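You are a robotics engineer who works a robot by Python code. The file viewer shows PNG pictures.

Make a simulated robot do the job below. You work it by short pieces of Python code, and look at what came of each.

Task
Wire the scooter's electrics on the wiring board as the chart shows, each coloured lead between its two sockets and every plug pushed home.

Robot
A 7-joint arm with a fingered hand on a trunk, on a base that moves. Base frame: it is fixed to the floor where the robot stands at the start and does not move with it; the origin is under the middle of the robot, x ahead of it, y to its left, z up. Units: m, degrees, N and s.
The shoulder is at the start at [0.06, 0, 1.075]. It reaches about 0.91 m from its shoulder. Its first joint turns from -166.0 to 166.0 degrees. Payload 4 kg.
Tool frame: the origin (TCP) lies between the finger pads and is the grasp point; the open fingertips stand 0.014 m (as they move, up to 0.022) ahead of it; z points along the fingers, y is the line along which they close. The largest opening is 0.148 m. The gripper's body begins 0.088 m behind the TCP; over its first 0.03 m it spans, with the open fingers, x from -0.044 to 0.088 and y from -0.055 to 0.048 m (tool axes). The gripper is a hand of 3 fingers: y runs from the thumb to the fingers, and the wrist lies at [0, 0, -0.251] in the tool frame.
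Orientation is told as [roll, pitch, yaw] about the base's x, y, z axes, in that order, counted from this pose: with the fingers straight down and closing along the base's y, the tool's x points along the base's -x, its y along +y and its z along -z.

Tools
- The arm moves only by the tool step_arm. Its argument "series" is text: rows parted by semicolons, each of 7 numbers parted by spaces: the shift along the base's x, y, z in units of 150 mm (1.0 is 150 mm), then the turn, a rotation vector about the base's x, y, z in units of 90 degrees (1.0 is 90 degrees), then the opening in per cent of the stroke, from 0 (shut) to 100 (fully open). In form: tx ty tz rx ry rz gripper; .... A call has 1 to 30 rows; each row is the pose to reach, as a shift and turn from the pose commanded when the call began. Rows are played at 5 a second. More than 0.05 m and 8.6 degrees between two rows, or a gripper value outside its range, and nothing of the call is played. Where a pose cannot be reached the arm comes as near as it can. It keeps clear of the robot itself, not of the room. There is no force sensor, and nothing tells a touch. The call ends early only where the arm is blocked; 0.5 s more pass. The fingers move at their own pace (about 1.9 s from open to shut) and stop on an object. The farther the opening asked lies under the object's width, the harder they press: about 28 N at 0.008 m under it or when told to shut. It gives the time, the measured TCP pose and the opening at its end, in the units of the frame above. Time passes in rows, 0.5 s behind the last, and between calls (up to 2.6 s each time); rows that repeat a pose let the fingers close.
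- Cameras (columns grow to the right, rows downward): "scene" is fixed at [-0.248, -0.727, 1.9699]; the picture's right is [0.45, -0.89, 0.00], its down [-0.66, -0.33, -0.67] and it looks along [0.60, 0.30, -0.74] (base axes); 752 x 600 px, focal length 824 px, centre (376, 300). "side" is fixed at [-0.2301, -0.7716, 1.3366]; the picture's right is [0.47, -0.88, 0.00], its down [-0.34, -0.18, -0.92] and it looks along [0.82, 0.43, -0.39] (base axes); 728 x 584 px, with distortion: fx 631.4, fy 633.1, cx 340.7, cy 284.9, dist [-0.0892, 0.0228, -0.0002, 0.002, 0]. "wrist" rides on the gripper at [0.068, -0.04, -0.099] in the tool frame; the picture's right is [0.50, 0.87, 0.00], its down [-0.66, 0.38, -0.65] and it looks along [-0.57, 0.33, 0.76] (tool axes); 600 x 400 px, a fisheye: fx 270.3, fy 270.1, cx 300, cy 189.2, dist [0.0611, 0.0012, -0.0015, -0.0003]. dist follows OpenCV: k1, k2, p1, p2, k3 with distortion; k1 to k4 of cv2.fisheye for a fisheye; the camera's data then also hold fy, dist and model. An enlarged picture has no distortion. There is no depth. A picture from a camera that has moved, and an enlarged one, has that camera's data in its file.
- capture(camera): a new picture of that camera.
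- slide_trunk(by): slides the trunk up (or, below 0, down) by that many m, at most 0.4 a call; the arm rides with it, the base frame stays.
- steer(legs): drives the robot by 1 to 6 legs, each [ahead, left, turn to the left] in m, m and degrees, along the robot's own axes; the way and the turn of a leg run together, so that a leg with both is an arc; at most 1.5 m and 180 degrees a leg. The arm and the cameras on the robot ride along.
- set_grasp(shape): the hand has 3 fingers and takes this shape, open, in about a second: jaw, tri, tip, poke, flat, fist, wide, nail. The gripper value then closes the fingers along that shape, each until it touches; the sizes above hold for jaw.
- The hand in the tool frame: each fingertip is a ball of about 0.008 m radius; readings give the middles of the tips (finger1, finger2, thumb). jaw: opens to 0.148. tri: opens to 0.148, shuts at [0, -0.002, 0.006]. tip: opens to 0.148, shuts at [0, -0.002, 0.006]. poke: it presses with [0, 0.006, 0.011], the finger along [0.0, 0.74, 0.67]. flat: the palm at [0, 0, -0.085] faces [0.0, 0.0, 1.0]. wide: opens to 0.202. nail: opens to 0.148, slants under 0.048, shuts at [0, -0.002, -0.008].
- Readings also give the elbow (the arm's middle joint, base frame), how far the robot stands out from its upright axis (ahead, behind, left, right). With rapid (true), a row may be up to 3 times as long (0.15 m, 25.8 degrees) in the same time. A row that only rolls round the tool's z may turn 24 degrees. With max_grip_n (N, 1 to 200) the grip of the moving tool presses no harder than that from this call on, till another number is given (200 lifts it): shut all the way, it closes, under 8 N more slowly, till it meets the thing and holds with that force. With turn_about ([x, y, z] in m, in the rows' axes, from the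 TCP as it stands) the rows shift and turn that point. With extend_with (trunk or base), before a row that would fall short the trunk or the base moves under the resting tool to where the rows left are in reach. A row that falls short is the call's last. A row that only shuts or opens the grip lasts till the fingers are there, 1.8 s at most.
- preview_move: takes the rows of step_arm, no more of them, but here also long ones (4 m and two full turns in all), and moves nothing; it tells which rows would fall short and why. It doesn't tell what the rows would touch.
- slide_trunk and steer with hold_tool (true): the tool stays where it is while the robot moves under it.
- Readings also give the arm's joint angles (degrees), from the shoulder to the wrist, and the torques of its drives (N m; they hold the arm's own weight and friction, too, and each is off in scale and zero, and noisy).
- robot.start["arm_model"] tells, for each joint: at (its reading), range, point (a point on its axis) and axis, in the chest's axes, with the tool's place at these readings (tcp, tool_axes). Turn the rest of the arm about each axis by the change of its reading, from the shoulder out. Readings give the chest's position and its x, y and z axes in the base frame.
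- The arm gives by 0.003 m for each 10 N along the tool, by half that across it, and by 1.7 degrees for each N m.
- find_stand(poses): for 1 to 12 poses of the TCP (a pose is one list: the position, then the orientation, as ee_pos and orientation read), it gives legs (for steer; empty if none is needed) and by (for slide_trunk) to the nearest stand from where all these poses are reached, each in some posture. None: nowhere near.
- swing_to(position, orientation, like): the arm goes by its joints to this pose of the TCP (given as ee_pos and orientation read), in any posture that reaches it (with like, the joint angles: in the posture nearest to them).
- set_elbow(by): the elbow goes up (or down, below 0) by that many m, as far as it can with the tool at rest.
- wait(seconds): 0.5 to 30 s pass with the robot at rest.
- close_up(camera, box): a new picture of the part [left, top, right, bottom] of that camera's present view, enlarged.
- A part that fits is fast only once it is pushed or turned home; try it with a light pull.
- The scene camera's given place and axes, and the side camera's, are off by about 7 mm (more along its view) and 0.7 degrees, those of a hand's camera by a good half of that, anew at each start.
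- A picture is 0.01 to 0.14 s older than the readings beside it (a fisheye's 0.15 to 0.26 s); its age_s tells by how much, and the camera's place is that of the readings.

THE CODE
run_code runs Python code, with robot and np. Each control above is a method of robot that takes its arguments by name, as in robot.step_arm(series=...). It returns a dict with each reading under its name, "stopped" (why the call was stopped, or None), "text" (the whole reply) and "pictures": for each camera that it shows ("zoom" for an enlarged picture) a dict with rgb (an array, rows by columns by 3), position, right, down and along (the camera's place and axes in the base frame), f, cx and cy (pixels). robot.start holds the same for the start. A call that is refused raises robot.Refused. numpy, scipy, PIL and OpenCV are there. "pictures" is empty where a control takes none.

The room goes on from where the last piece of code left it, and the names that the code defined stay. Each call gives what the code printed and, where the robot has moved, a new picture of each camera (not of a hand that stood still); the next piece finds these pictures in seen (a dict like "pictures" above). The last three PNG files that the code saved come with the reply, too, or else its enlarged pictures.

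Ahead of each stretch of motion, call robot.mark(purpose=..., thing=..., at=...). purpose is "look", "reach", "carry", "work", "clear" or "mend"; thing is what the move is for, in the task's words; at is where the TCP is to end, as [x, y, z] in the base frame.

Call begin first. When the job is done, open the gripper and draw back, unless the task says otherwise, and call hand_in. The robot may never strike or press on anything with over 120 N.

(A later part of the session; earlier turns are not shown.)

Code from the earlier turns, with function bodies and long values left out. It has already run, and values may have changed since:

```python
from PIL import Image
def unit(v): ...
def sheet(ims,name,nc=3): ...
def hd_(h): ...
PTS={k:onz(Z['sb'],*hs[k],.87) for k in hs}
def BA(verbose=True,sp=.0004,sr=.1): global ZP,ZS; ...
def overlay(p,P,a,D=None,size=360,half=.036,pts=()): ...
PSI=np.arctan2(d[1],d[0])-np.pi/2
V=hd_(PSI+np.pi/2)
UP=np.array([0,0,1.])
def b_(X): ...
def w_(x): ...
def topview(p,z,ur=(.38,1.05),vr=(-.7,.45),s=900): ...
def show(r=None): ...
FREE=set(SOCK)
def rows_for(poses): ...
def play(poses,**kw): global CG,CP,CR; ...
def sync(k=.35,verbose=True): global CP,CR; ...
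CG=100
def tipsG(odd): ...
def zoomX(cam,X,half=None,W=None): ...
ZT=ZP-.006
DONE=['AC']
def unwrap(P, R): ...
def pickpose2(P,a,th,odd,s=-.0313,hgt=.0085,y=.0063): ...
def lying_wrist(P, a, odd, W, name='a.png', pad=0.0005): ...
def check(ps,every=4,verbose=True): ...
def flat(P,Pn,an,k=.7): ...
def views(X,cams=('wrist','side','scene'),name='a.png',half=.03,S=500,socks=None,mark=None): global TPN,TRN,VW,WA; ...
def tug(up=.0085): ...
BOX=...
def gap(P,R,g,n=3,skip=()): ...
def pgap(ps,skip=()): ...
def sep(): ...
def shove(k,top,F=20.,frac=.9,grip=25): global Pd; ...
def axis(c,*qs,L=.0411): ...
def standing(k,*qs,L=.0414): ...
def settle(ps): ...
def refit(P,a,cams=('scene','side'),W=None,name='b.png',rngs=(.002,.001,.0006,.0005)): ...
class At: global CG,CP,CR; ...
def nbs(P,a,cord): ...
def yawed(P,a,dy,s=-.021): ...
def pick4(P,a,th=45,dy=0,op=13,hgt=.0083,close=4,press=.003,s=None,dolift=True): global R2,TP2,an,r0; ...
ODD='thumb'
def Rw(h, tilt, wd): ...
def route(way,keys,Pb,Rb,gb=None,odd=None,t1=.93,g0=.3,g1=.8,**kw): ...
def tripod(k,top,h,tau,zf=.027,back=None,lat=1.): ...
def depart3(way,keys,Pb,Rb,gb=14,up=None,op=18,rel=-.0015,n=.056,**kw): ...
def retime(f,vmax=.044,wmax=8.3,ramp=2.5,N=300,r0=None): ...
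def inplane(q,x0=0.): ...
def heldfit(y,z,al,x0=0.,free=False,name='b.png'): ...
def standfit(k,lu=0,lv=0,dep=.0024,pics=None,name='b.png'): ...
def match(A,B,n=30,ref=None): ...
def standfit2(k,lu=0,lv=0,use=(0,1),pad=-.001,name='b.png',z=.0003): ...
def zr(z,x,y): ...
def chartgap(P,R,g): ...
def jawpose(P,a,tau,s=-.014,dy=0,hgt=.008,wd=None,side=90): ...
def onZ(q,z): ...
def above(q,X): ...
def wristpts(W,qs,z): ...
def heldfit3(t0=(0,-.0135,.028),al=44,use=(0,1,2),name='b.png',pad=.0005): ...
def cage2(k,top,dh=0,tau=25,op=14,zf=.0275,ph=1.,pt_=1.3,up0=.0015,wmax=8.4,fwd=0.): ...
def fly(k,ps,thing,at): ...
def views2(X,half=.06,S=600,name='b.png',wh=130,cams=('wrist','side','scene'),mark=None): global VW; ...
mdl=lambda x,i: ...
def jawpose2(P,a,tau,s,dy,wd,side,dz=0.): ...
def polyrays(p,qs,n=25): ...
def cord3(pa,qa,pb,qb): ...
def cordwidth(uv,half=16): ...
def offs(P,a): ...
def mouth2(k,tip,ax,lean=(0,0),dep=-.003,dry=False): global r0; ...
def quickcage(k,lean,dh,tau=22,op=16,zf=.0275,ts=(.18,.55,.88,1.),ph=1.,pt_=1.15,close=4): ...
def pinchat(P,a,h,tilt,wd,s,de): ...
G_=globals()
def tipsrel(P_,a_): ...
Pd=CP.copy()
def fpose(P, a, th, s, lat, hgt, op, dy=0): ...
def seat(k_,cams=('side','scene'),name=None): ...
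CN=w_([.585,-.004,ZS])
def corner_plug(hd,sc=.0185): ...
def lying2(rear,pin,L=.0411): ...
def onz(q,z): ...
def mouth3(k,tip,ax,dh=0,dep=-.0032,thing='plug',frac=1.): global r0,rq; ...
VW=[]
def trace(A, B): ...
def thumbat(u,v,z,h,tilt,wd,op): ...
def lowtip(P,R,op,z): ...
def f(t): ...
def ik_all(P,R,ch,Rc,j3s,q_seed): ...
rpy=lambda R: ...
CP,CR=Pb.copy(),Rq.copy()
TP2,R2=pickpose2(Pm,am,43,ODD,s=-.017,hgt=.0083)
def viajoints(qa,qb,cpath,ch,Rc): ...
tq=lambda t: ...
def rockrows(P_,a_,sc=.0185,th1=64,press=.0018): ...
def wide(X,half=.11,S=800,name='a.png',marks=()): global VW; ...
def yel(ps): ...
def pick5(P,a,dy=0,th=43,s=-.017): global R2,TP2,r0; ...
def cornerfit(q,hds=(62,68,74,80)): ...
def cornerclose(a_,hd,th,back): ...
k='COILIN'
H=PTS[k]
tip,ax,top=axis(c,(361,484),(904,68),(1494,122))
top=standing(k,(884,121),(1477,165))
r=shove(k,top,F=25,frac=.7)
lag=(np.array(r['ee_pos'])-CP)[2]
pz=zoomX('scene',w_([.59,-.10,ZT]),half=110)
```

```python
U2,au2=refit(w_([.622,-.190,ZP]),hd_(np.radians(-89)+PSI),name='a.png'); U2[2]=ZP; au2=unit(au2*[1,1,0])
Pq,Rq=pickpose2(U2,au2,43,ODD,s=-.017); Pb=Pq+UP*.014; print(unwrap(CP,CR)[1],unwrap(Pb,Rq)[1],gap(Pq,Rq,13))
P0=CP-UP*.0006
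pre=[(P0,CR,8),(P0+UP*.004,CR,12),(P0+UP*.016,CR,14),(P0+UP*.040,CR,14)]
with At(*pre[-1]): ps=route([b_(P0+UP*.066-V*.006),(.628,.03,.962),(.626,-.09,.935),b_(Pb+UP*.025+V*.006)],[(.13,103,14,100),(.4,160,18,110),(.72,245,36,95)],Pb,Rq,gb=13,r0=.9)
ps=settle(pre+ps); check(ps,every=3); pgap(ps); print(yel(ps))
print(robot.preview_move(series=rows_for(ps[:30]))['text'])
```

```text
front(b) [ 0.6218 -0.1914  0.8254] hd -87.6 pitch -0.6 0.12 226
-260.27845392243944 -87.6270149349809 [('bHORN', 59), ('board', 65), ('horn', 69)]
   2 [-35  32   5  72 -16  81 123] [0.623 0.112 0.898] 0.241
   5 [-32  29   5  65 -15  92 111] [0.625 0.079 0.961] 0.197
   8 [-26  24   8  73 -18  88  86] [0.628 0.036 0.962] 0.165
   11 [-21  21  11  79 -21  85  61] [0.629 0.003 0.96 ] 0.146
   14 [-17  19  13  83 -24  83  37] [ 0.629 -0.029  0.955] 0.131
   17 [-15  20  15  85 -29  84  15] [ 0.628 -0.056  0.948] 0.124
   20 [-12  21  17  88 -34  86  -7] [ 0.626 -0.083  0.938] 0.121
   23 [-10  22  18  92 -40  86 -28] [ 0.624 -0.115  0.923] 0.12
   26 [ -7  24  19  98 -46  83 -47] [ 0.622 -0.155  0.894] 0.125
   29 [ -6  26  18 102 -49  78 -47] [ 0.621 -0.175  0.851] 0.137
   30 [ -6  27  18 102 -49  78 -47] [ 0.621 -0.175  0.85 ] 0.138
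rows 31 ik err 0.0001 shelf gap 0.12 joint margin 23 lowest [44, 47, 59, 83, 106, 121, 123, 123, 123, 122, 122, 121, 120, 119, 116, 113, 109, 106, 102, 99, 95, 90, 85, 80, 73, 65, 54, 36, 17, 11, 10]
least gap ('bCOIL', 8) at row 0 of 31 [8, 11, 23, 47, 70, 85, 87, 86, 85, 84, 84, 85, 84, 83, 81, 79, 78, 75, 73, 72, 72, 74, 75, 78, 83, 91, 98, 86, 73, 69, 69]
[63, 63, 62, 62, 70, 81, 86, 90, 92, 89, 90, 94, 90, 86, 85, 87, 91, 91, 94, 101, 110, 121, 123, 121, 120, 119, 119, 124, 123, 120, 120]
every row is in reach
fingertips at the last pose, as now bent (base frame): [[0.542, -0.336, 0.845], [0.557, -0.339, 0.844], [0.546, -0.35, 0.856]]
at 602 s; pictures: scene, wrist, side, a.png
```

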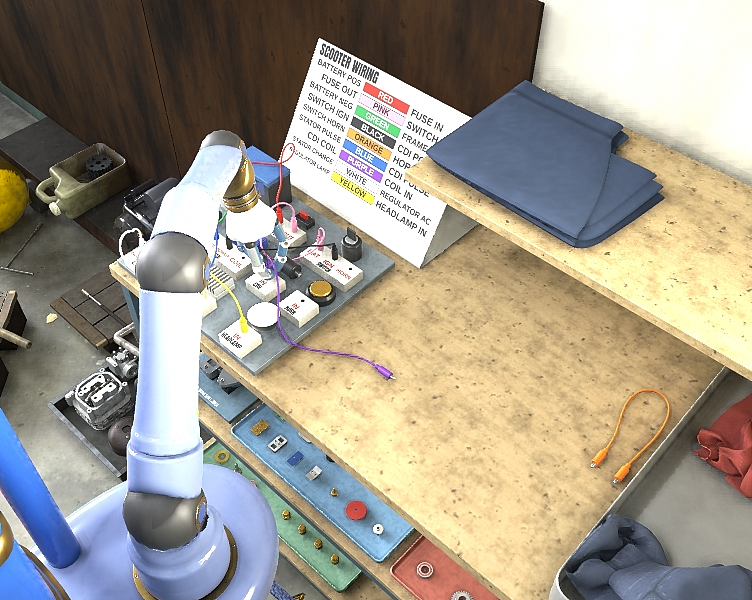

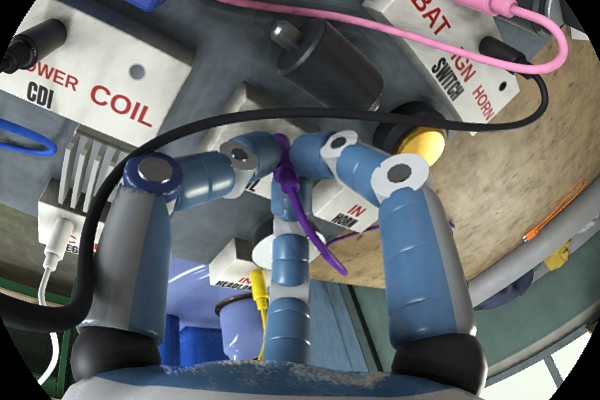

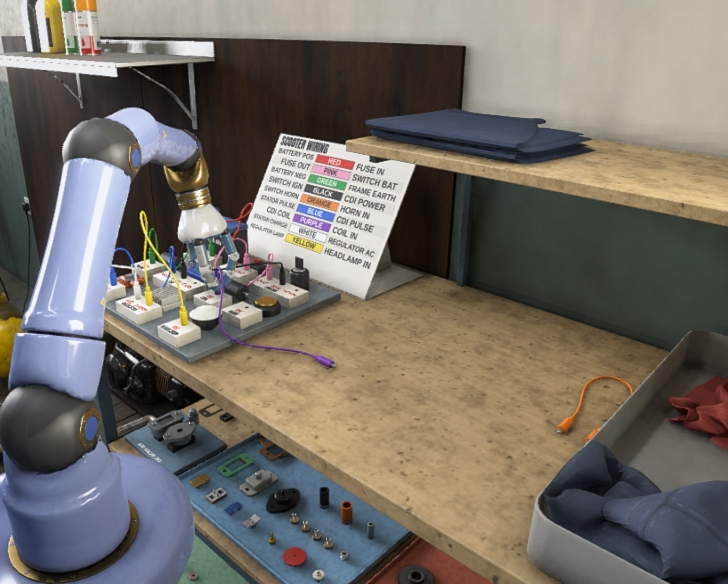

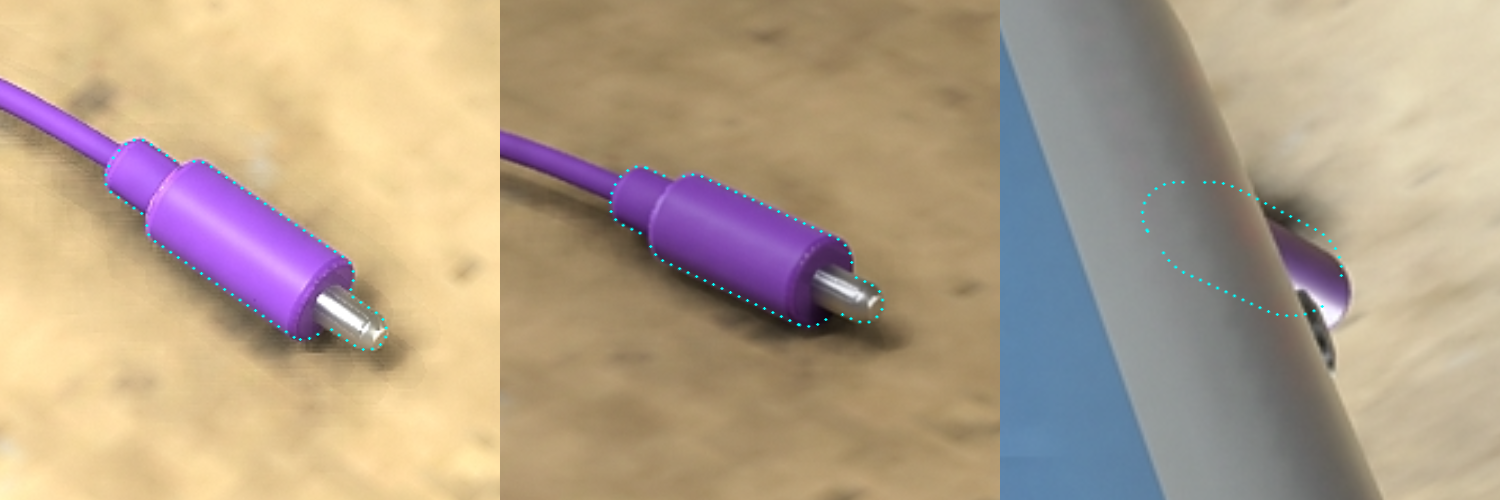

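```python
r=fly('COILIN',ps,'second purple plug',Pq); show(); W=sync()
views(U2-au2*.015,half=.036,S=600,name=None or 'b.png')
sheet([overlay(v[0],U2,au2,size=600,half=.036) for v in VW],'b.png',3)
try: Pn,an_=lying_wrist(U2,au2,ODD,W,name='a.png')
except Exception as e: print(e)
```

```text
t 609.2 tcp(b) [ 0.6212 -0.1754  0.8499] ori [-43.3, 0.1, -13.5] open 0.0199 q [-5.7, 26.4, 18.1, 102.4, -49.1, 78.3, -47.1] elbow [ 0.3647 -0.1297  1.1999] chest [ 0.1259 -0.1603  0.9151]
tips [ 15.1   9.    6.3 -14.8   8.    5.7  -0.2 -18.5   6.5] tau [0.0, -19.49, 0.84, -4.48, -0.4, 0.58, -0.08]
err mm [-0.3 -0.1  0.1] deg [-0.27  0.11  0.04]
wrist sees it off by [ 1.  -0.1  0. ] turn -0.2 0.04 70
at 609 s; pictures: scene, wrist, side, b.png, a.png
```

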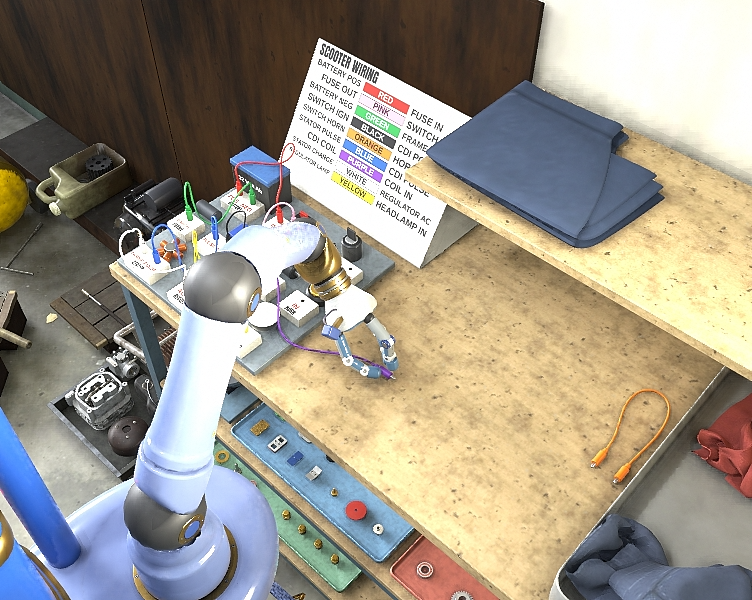

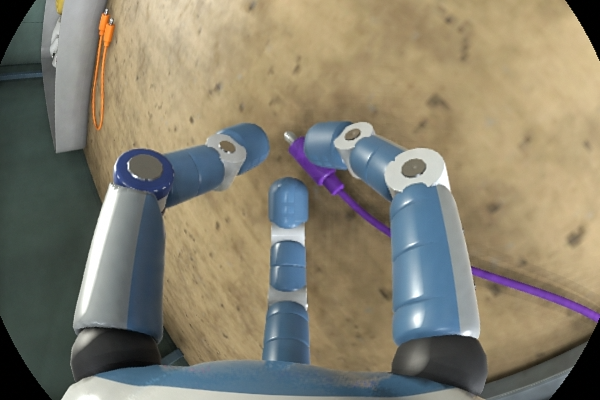

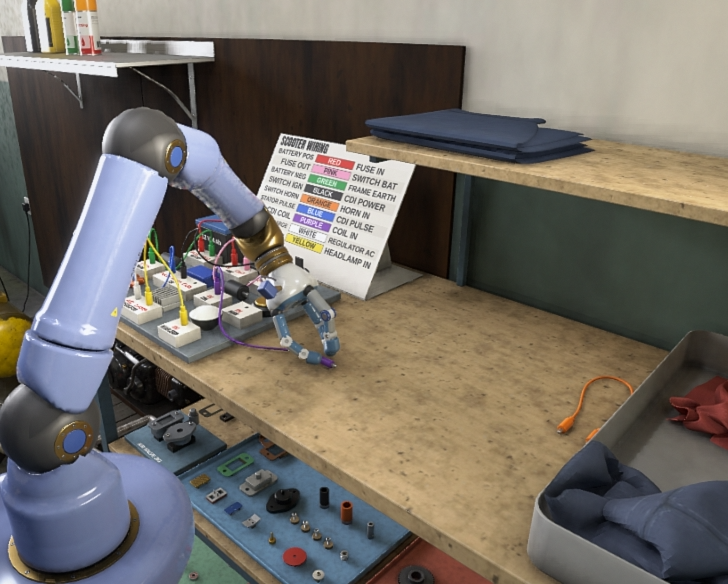

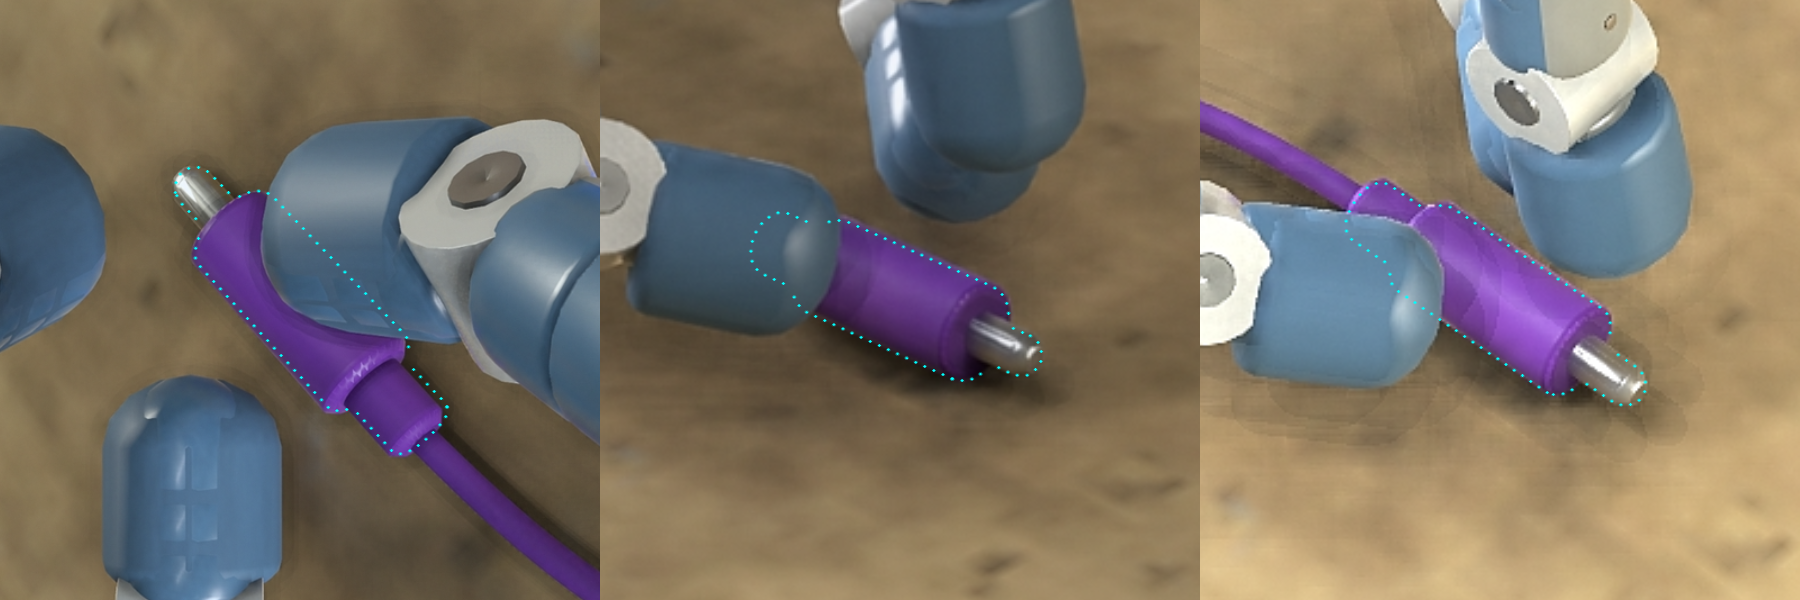

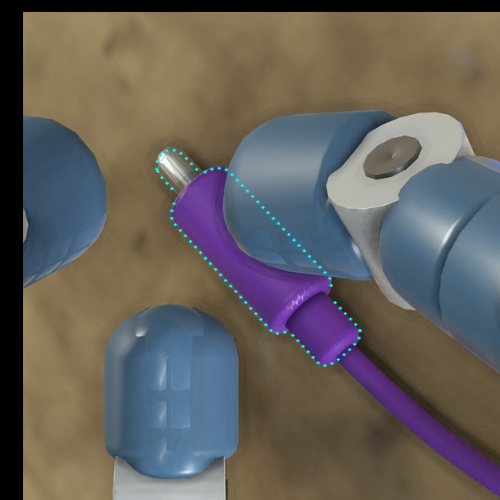

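```python
import inspect
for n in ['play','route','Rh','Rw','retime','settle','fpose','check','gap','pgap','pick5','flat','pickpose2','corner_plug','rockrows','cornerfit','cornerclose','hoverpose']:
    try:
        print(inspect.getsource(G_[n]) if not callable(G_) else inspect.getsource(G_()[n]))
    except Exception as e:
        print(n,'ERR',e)
```

```text
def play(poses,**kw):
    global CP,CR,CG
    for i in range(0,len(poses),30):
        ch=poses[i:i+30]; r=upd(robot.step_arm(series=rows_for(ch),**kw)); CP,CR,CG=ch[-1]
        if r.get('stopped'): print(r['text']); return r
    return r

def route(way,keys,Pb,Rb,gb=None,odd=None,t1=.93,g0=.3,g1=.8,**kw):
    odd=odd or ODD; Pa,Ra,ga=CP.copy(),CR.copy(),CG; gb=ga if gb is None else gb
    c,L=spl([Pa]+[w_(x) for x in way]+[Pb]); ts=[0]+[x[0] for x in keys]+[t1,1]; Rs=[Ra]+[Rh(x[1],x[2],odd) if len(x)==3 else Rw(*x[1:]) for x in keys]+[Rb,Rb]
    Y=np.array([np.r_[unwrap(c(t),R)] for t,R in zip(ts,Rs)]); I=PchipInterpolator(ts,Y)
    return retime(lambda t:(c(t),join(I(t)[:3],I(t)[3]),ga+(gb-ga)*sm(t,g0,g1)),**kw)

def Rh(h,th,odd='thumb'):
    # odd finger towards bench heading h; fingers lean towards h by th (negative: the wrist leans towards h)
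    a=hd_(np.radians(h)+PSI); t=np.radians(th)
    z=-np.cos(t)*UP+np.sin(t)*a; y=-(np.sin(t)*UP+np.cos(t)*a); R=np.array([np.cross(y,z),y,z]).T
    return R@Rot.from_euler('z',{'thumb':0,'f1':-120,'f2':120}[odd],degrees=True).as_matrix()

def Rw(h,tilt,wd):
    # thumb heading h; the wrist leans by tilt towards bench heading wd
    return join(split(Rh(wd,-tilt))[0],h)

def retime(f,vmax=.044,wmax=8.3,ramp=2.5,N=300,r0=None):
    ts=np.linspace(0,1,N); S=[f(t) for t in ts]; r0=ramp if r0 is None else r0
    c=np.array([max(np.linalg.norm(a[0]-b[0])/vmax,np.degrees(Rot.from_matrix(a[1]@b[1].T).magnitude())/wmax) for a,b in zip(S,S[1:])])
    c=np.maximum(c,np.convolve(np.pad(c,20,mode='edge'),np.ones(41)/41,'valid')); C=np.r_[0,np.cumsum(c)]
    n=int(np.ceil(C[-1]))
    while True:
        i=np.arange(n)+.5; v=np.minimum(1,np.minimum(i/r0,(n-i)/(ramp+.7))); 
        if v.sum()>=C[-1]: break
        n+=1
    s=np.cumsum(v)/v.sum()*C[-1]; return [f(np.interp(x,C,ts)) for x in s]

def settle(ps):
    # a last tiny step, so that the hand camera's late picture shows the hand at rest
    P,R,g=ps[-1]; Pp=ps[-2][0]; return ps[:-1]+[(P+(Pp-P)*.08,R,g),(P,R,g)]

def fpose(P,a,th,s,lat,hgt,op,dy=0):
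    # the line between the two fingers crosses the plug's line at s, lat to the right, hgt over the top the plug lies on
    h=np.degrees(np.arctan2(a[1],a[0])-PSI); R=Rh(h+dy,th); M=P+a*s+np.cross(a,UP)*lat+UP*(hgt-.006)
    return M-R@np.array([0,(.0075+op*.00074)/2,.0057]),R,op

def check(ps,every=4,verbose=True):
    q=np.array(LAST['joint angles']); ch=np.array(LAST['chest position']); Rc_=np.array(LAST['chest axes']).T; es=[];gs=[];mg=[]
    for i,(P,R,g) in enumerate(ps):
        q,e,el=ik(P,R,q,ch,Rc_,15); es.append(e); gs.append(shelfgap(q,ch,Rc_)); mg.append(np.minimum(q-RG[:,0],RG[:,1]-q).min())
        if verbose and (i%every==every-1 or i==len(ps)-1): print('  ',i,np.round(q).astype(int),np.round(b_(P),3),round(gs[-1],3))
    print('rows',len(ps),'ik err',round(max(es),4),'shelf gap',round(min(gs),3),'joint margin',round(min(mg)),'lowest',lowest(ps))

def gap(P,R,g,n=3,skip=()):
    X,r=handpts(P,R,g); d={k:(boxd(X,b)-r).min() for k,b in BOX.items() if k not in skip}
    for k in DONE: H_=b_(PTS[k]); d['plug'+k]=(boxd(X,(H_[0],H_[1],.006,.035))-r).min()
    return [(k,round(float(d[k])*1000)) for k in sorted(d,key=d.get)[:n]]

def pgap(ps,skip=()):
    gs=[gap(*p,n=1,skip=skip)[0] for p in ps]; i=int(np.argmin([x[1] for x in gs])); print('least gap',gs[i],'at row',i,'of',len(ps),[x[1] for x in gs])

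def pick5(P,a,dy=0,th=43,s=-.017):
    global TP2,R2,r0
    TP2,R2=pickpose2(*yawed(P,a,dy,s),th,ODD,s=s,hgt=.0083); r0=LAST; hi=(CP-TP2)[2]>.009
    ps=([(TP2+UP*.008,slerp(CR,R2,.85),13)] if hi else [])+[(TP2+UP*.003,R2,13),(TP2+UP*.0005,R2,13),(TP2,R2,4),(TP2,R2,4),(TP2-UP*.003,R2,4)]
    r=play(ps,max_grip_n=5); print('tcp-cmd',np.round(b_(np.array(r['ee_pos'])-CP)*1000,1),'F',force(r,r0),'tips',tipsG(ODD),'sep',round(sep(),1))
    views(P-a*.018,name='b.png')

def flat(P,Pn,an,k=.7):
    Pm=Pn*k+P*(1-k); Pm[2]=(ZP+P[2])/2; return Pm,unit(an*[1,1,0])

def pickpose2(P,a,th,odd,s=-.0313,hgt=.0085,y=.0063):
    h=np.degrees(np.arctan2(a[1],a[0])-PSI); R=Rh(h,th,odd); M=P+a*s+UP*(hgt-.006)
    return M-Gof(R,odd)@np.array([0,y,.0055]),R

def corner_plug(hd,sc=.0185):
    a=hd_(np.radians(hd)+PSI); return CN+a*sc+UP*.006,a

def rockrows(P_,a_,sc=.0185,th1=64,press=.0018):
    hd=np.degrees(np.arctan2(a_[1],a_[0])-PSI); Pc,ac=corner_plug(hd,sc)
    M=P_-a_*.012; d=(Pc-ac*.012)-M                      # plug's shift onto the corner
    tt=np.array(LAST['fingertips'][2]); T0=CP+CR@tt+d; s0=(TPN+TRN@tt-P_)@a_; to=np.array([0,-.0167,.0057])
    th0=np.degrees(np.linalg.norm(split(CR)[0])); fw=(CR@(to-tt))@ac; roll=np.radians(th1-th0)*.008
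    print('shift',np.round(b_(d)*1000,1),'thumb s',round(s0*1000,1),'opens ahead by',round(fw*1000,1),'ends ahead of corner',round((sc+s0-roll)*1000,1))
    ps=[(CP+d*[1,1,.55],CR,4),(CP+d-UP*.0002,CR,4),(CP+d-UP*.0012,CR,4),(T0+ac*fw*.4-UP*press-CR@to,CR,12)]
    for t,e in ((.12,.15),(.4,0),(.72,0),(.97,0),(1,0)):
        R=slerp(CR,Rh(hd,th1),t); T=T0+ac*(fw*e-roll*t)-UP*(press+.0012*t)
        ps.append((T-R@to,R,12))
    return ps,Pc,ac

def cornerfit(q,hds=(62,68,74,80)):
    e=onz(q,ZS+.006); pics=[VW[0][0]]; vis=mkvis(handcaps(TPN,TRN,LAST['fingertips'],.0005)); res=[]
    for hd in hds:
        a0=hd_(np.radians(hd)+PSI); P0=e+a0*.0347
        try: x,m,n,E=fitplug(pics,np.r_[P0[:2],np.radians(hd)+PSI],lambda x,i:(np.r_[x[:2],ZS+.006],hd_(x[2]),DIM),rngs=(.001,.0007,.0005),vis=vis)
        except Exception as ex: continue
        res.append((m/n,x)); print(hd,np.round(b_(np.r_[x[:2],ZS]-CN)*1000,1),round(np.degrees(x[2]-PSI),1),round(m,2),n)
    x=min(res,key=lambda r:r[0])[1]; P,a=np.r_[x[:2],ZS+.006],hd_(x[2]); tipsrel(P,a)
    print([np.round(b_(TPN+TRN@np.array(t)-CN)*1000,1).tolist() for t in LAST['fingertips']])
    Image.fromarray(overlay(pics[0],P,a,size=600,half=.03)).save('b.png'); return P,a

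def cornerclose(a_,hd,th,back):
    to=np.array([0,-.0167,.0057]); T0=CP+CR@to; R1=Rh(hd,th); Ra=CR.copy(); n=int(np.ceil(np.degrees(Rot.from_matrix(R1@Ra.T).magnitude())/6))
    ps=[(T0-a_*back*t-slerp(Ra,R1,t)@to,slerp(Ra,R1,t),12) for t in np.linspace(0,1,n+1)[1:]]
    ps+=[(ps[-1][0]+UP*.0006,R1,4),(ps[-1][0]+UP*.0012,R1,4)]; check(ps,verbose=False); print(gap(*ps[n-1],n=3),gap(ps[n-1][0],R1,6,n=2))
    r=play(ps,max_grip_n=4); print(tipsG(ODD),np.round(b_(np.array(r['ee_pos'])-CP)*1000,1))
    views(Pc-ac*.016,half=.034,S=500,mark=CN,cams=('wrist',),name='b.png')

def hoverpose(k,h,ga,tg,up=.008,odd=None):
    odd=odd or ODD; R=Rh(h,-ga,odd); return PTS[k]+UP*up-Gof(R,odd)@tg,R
at 609 s; pictures: none, as the robot has not moved
```

```python
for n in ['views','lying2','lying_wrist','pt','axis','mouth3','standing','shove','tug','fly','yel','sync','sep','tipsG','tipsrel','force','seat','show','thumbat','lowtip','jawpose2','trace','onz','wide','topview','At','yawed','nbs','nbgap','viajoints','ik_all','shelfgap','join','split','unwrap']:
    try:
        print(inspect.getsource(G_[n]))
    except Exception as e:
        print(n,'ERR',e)
print(BOX)
print({k:np.round(b_(v),4).tolist() for k,v in PTS.items()})
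print(DONE,FREE)
```

```text
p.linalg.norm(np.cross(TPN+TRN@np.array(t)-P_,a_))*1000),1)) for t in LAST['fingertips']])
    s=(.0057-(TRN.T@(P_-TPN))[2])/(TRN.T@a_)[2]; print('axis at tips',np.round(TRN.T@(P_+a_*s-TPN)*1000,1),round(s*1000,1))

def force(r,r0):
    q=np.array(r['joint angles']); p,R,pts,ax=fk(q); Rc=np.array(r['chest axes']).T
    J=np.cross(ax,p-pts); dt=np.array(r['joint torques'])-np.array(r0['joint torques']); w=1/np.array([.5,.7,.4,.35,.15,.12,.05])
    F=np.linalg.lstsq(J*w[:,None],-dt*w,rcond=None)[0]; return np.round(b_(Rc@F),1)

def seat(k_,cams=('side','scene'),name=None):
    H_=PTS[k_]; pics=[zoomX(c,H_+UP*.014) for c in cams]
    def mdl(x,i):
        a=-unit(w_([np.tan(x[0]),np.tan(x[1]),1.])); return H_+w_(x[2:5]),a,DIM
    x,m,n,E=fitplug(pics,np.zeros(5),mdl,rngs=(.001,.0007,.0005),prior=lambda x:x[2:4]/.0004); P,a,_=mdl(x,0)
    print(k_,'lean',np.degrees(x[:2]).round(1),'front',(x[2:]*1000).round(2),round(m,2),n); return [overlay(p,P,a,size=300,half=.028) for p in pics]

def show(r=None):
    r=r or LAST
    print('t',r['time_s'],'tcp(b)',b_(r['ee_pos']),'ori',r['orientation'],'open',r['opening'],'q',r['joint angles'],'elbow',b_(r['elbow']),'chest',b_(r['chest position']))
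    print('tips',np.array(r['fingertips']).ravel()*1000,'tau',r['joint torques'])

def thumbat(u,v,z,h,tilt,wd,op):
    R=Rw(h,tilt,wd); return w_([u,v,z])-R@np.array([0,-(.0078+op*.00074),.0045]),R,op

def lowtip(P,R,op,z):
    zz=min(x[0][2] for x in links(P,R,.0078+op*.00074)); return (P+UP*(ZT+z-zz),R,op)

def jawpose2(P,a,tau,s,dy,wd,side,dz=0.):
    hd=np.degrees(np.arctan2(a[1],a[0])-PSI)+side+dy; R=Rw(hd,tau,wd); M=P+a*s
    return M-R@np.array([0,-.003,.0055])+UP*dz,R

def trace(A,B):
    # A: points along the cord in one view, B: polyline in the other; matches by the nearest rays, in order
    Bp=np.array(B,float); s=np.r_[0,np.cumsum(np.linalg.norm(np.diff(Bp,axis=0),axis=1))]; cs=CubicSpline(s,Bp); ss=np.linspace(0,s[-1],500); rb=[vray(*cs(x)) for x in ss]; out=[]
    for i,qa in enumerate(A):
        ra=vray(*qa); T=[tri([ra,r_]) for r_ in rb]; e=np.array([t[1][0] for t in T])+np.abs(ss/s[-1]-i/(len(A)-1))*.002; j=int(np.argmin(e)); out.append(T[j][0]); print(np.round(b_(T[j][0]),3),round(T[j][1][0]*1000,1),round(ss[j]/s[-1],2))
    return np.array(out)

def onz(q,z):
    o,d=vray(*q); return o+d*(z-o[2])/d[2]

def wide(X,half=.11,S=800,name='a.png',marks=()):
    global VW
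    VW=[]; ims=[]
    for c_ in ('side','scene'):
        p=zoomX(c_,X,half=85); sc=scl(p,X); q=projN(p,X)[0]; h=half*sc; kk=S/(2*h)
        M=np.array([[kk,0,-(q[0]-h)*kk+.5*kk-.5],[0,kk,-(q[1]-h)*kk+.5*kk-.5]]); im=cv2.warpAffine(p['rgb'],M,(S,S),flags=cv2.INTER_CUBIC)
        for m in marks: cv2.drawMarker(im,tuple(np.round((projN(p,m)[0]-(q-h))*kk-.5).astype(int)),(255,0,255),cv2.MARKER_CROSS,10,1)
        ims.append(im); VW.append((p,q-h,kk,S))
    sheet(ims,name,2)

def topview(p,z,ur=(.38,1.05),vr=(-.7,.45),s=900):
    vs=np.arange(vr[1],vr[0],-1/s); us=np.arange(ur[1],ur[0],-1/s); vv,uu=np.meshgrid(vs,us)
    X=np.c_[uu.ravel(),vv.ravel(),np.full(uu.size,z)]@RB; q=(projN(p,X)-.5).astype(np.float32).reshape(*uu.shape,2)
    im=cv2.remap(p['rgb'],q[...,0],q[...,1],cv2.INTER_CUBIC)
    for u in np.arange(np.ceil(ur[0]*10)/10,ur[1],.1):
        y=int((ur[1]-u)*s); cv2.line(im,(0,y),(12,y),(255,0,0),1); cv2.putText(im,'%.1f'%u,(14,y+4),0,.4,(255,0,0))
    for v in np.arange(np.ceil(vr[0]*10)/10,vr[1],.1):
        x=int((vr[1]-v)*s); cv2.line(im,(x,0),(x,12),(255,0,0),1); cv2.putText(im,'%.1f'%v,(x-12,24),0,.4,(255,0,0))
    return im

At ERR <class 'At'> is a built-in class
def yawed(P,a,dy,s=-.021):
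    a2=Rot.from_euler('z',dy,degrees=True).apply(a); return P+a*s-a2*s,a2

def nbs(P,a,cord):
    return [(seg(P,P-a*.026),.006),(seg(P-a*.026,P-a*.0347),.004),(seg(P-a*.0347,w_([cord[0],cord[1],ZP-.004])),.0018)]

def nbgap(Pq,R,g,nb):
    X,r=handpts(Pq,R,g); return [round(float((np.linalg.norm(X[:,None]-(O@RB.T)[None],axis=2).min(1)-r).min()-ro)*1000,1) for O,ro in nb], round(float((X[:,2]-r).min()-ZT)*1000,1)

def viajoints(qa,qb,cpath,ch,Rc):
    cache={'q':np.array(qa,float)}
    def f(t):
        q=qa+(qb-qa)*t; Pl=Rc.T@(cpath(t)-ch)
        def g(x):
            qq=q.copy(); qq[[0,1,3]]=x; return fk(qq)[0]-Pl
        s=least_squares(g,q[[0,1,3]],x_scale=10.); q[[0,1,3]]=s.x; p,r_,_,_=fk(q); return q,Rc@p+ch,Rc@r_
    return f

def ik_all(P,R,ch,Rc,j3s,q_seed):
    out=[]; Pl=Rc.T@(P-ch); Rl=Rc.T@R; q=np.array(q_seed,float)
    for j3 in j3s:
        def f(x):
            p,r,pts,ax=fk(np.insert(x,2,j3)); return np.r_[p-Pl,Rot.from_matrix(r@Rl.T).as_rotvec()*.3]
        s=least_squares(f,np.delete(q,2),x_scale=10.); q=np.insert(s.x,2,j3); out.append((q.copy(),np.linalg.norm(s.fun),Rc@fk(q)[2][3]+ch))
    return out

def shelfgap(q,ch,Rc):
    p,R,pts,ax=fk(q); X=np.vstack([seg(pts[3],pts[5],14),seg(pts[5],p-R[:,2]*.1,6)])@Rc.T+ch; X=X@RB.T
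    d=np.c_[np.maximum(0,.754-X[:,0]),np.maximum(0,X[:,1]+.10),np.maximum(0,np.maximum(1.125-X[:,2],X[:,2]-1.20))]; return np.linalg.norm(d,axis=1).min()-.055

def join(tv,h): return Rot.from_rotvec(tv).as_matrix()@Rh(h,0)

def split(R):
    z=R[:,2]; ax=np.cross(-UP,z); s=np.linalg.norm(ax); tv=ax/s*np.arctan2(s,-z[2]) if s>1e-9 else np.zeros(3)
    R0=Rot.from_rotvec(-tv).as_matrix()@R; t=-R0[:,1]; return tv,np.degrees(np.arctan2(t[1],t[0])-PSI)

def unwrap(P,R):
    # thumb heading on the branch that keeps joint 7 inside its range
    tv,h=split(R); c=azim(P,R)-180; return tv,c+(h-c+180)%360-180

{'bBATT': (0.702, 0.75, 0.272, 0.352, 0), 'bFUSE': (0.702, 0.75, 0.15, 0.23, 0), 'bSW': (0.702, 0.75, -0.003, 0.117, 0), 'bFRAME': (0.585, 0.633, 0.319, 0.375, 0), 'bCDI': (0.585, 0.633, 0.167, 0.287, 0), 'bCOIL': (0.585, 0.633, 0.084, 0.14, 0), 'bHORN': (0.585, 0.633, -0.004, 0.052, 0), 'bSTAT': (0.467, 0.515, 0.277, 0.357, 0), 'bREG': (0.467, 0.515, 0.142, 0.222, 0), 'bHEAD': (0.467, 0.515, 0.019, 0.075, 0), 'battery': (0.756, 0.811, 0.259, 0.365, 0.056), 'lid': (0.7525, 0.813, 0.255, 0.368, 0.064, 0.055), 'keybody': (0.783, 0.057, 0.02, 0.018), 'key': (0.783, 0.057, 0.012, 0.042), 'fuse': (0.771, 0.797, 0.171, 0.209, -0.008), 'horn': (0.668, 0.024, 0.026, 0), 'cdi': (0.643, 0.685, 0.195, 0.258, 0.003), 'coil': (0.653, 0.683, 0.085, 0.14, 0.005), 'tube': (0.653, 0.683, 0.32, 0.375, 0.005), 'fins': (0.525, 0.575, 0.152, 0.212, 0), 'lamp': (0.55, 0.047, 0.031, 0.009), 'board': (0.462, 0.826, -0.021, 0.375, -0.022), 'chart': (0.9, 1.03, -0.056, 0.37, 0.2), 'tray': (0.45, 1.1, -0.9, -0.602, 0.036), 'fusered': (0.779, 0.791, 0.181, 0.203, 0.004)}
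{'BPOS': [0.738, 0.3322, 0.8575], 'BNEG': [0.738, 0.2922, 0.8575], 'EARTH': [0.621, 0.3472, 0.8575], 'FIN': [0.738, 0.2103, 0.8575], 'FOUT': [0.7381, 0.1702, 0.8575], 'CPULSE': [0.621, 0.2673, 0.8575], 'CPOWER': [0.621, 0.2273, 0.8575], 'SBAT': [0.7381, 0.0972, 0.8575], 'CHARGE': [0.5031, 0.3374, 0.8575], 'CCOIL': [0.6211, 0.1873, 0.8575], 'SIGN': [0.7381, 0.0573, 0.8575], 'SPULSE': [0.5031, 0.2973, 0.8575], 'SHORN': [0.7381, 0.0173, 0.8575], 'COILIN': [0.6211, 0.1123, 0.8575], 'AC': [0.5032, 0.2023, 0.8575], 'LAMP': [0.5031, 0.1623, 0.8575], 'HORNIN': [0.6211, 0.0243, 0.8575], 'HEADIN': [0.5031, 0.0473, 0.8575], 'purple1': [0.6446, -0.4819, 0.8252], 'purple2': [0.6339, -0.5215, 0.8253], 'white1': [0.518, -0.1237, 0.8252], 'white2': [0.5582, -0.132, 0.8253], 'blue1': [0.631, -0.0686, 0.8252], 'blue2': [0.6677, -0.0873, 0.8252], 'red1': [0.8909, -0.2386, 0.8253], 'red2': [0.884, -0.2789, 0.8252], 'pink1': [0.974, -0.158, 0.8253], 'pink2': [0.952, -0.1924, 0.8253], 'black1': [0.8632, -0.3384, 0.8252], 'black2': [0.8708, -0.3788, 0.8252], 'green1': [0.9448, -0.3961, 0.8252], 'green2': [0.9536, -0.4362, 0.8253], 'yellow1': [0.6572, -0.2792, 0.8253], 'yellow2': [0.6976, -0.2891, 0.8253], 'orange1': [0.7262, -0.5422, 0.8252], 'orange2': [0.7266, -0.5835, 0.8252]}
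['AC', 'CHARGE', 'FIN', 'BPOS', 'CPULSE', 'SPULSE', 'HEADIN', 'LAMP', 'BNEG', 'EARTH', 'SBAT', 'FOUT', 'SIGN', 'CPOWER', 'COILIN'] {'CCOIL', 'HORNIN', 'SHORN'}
at 609 s; pictures: none, as the robot has not moved
```

```python
show()
wide(w_([.62,-.08,.87]),half=.22,S=800,name='a.png')
pS=robot.capture(camera='scene')['pictures']['scene']
Image.fromarray(pS['rgb']).save('b.png')
print(b_(U2),b_(Pn),np.degrees(np.arctan2(an_[1],an_[0])-PSI))
```

```text
t 609.2 tcp(b) [ 0.6212 -0.1754  0.8499] ori [-43.3, 0.1, -13.5] open 0.0199 q [-5.7, 26.4, 18.1, 102.4, -49.1, 78.3, -47.1] elbow [ 0.3647 -0.1297  1.1999] chest [ 0.1259 -0.1603  0.9151]
tips [ 15.1   9.    6.3 -14.8   8.    5.7  -0.2 -18.5   6.5] tau [0.0, -19.49, 0.84, -4.48, -0.4, 0.58, -0.08]
[ 0.6218 -0.1914  0.8252] [ 0.6227 -0.1914  0.8252] -87.78865260788238
at 609 s; pictures: a.png, b.png
```

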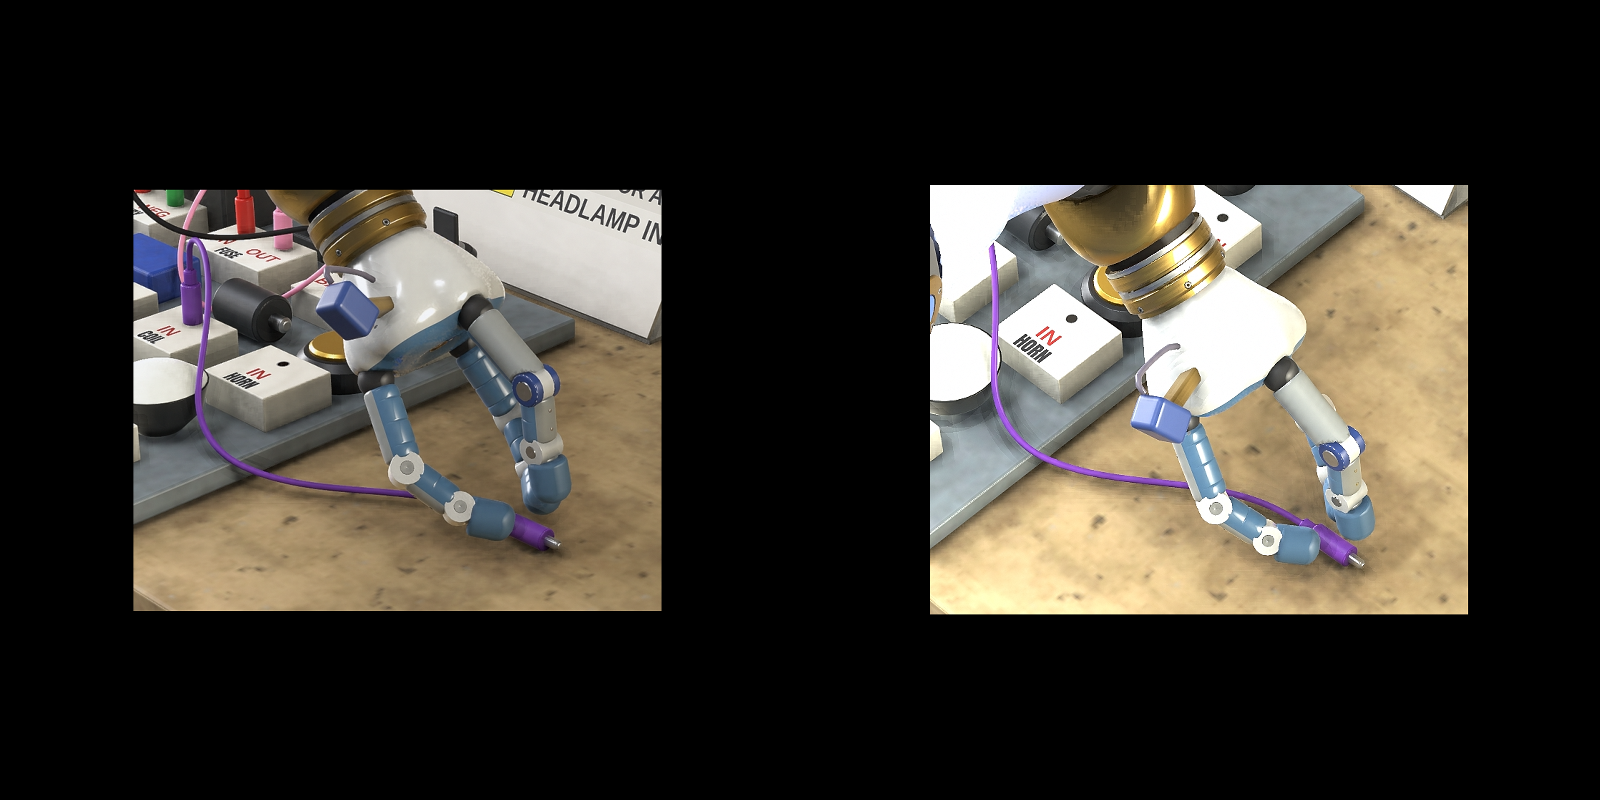

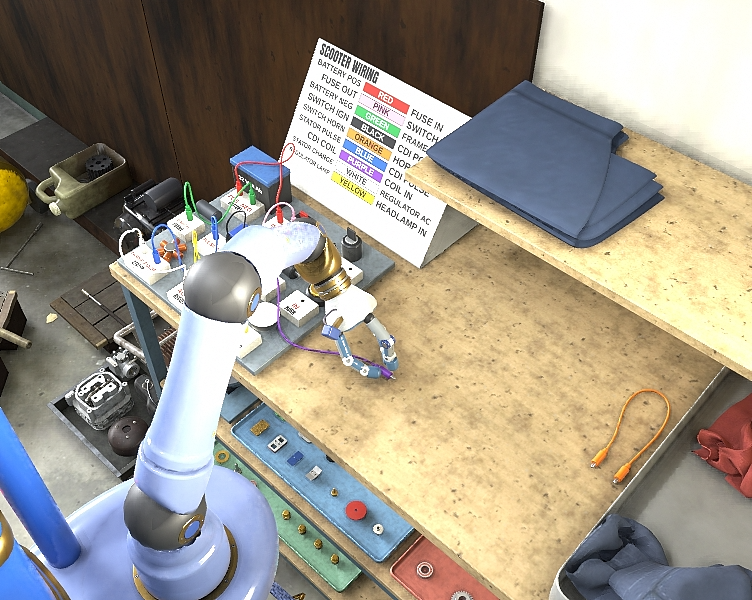

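```python
Pm,am=flat(U2,Pn,an_,.6)
pick5(Pm,am,0)
```

```text
tcp-cmd [0.3 0.8 3.3] F [-0.2  0.8  5. ] tips [[12.2, 2.9, 5.3], [-11.2, 3.2, 6.1], [-0.1, -10.0, 4.4]] sep 23.4
at 611 s; pictures: scene, wrist, side, b.png
```

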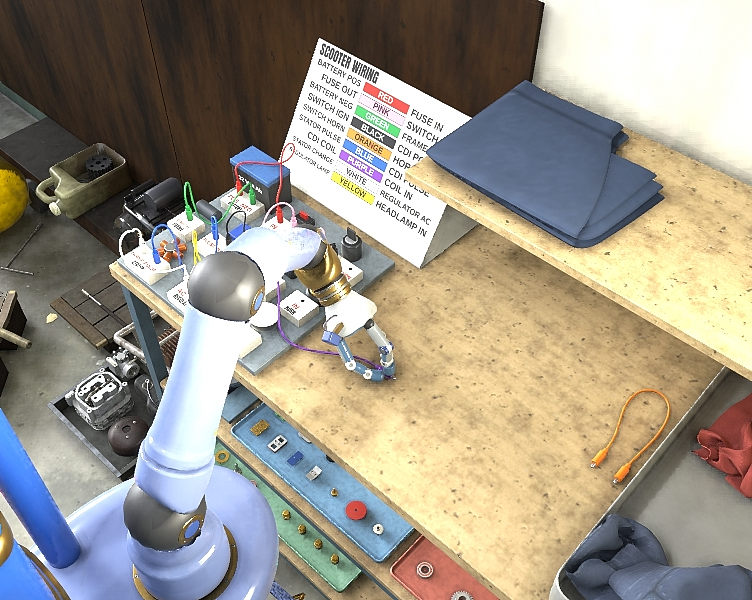

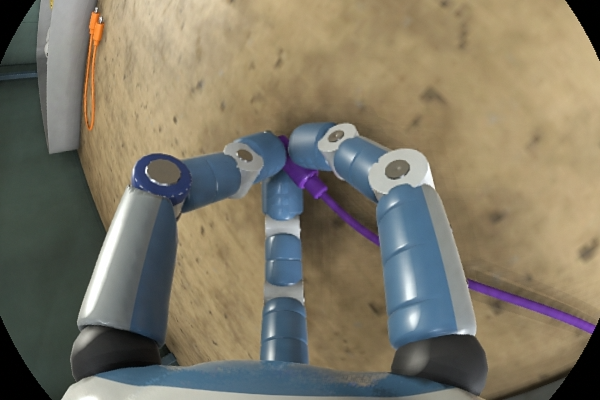

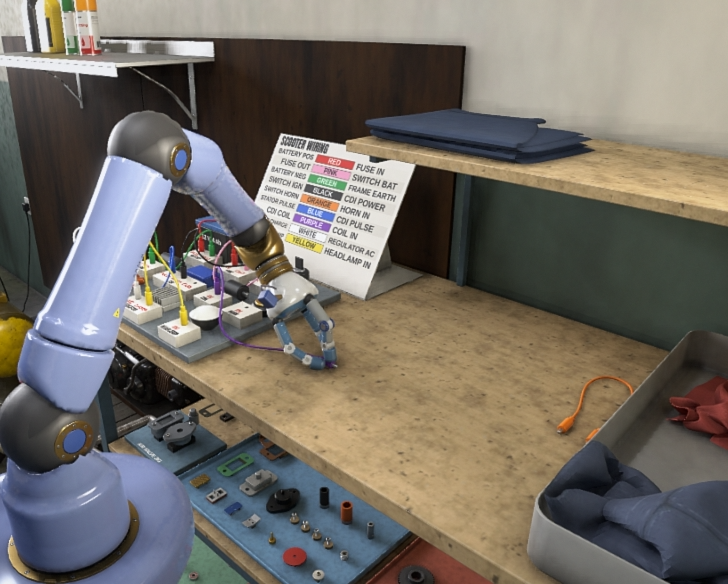

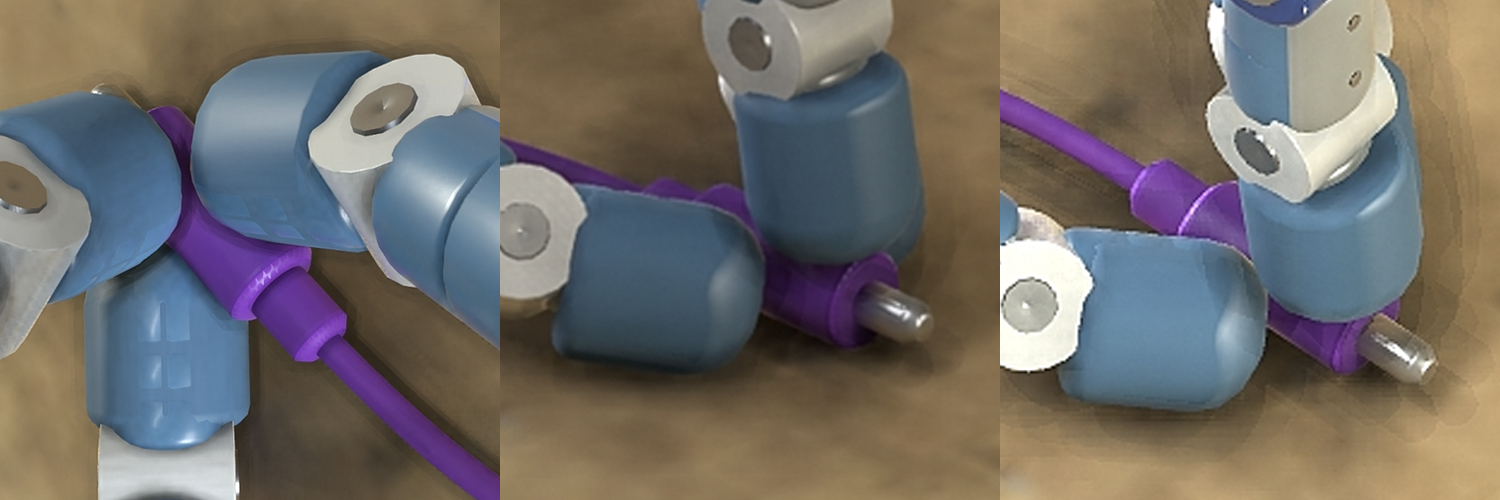

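```python
pre=[(TP2+UP*z-am*b,CR,CG) for z,b in ((.001,0),(.005,0),(.014,.001))]
Pc,ac=corner_plug(62,.0185); Pb,Rb=pickpose2(Pc+UP*.008,ac,43,ODD,s=-.0175,hgt=.0083)
way=[(.63,-.165,.905),(.67,-.135,.945),(.685,-.095,.945),(.645,-.065,.92),(.602,-.035,.895)]
with At(*pre[-1]):
    rt=route(way,[(.22,250,28,105),(.42,195,16,160),(.60,135,18,215),(.78,85,32,245)],Pb,Rb,t1=.94,vmax=.034)
ps=settle(pre+rt)
check(ps,every=3); pgap(ps)
CO=PTS['COILIN']+UP*.04
print([int(np.linalg.norm(p[0]-CO)*1000) for p in ps])
print(yel(ps))
```

```text
2 [ -6  27  18 102 -49  78 -47] [ 0.622 -0.174  0.85 ] 0.137
   5 [ -2  19  19 101 -42  75 -46] [ 0.625 -0.168  0.891] 0.11
   8 [  1  15  18  97 -32  71 -36] [ 0.643 -0.157  0.925] 0.087
   11 [  3  13  16  95 -23  66 -22] [ 0.66  -0.145  0.939] 0.078
   14 [  4  13  15  93 -14  62  -5] [ 0.674 -0.13   0.947] 0.068
   17 [ 4 14 13 91 -7 61 13] [ 0.684 -0.11   0.948] 0.059
   20 [ 3 14 11 92  0 59 33] [ 0.683 -0.09   0.943] 0.061
   23 [ 4 12 10 97  9 56 49] [ 0.668 -0.076  0.933] 0.078
   26 [  6  10   8 103  21  55  62] [ 0.649 -0.067  0.922] 0.097
   29 [  8   8   7 110  34  54  72] [ 0.628 -0.056  0.911] 0.121
   32 [ 10   4   7 123  52  48  76] [ 0.601 -0.034  0.895] 0.171
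   35 [  8   3   9 128  60  43  75] [ 0.586 -0.003  0.882] 0.196
   36 [  8   3   9 128  60  43  75] [ 0.586 -0.002  0.882] 0.196
rows 37 ik err 0.0001 shelf gap 0.058 joint margin 19 lowest [-1, 3, 12, 18, 34, 52, 66, 77, 85, 92, 97, 101, 105, 108, 109, 110, 110, 110, 109, 108, 105, 103, 99, 95, 91, 87, 83, 80, 76, 72, 67, 62, 57, 51, 46, 45, 45]
least gap ('bHORN', 9) at row 35 of 37 [59, 62, 68, 75, 93, 112, 117, 119, 121, 122, 124, 126, 127, 126, 125, 125, 123, 121, 117, 112, 105, 98, 92, 87, 82, 78, 73, 68, 64, 58, 52, 43, 31, 17, 11, 9, 9]
[293, 293, 290, 288, 285, 280, 277, 274, 271, 269, 266, 263, 260, 256, 252, 247, 242, 236, 229, 222, 215, 209, 203, 197, 192, 187, 183, 178, 174, 169, 163, 156, 147, 135, 124, 121, 120]
[114, 116, 120, 125, 134, 148, 164, 179, 193, 201, 196, 190, 185, 181, 179, 178, 178, 181, 184, 188, 193, 191, 184, 178, 174, 170, 168, 166, 164, 161, 156, 151, 143, 127, 116, 112, 112]
at 611 s; pictures: none, as the robot has not moved
```

```python
robot.mark(purpose='carry',thing='second plug of the purple lead',at=Pb.tolist())
r=play(ps); print(tipsG(ODD),round(sep(),1))
W=sync()
views(Pc+UP*.008-ac*.014,half=.034,S=600,socks=['HORNIN'],mark=CN,cams=('wrist','side'))
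```

```text
[[11.3, 4.0, 6.0], [-10.5, 3.7, 4.9], [-0.1, -6.9, 3.5]] 21.8
err mm [-1.4 -0.3 -0.1] deg [-0.09  0.12 -0.07]
HORNIN 1.8 ok;
at 620 s; pictures: scene, wrist, side, a.png
```

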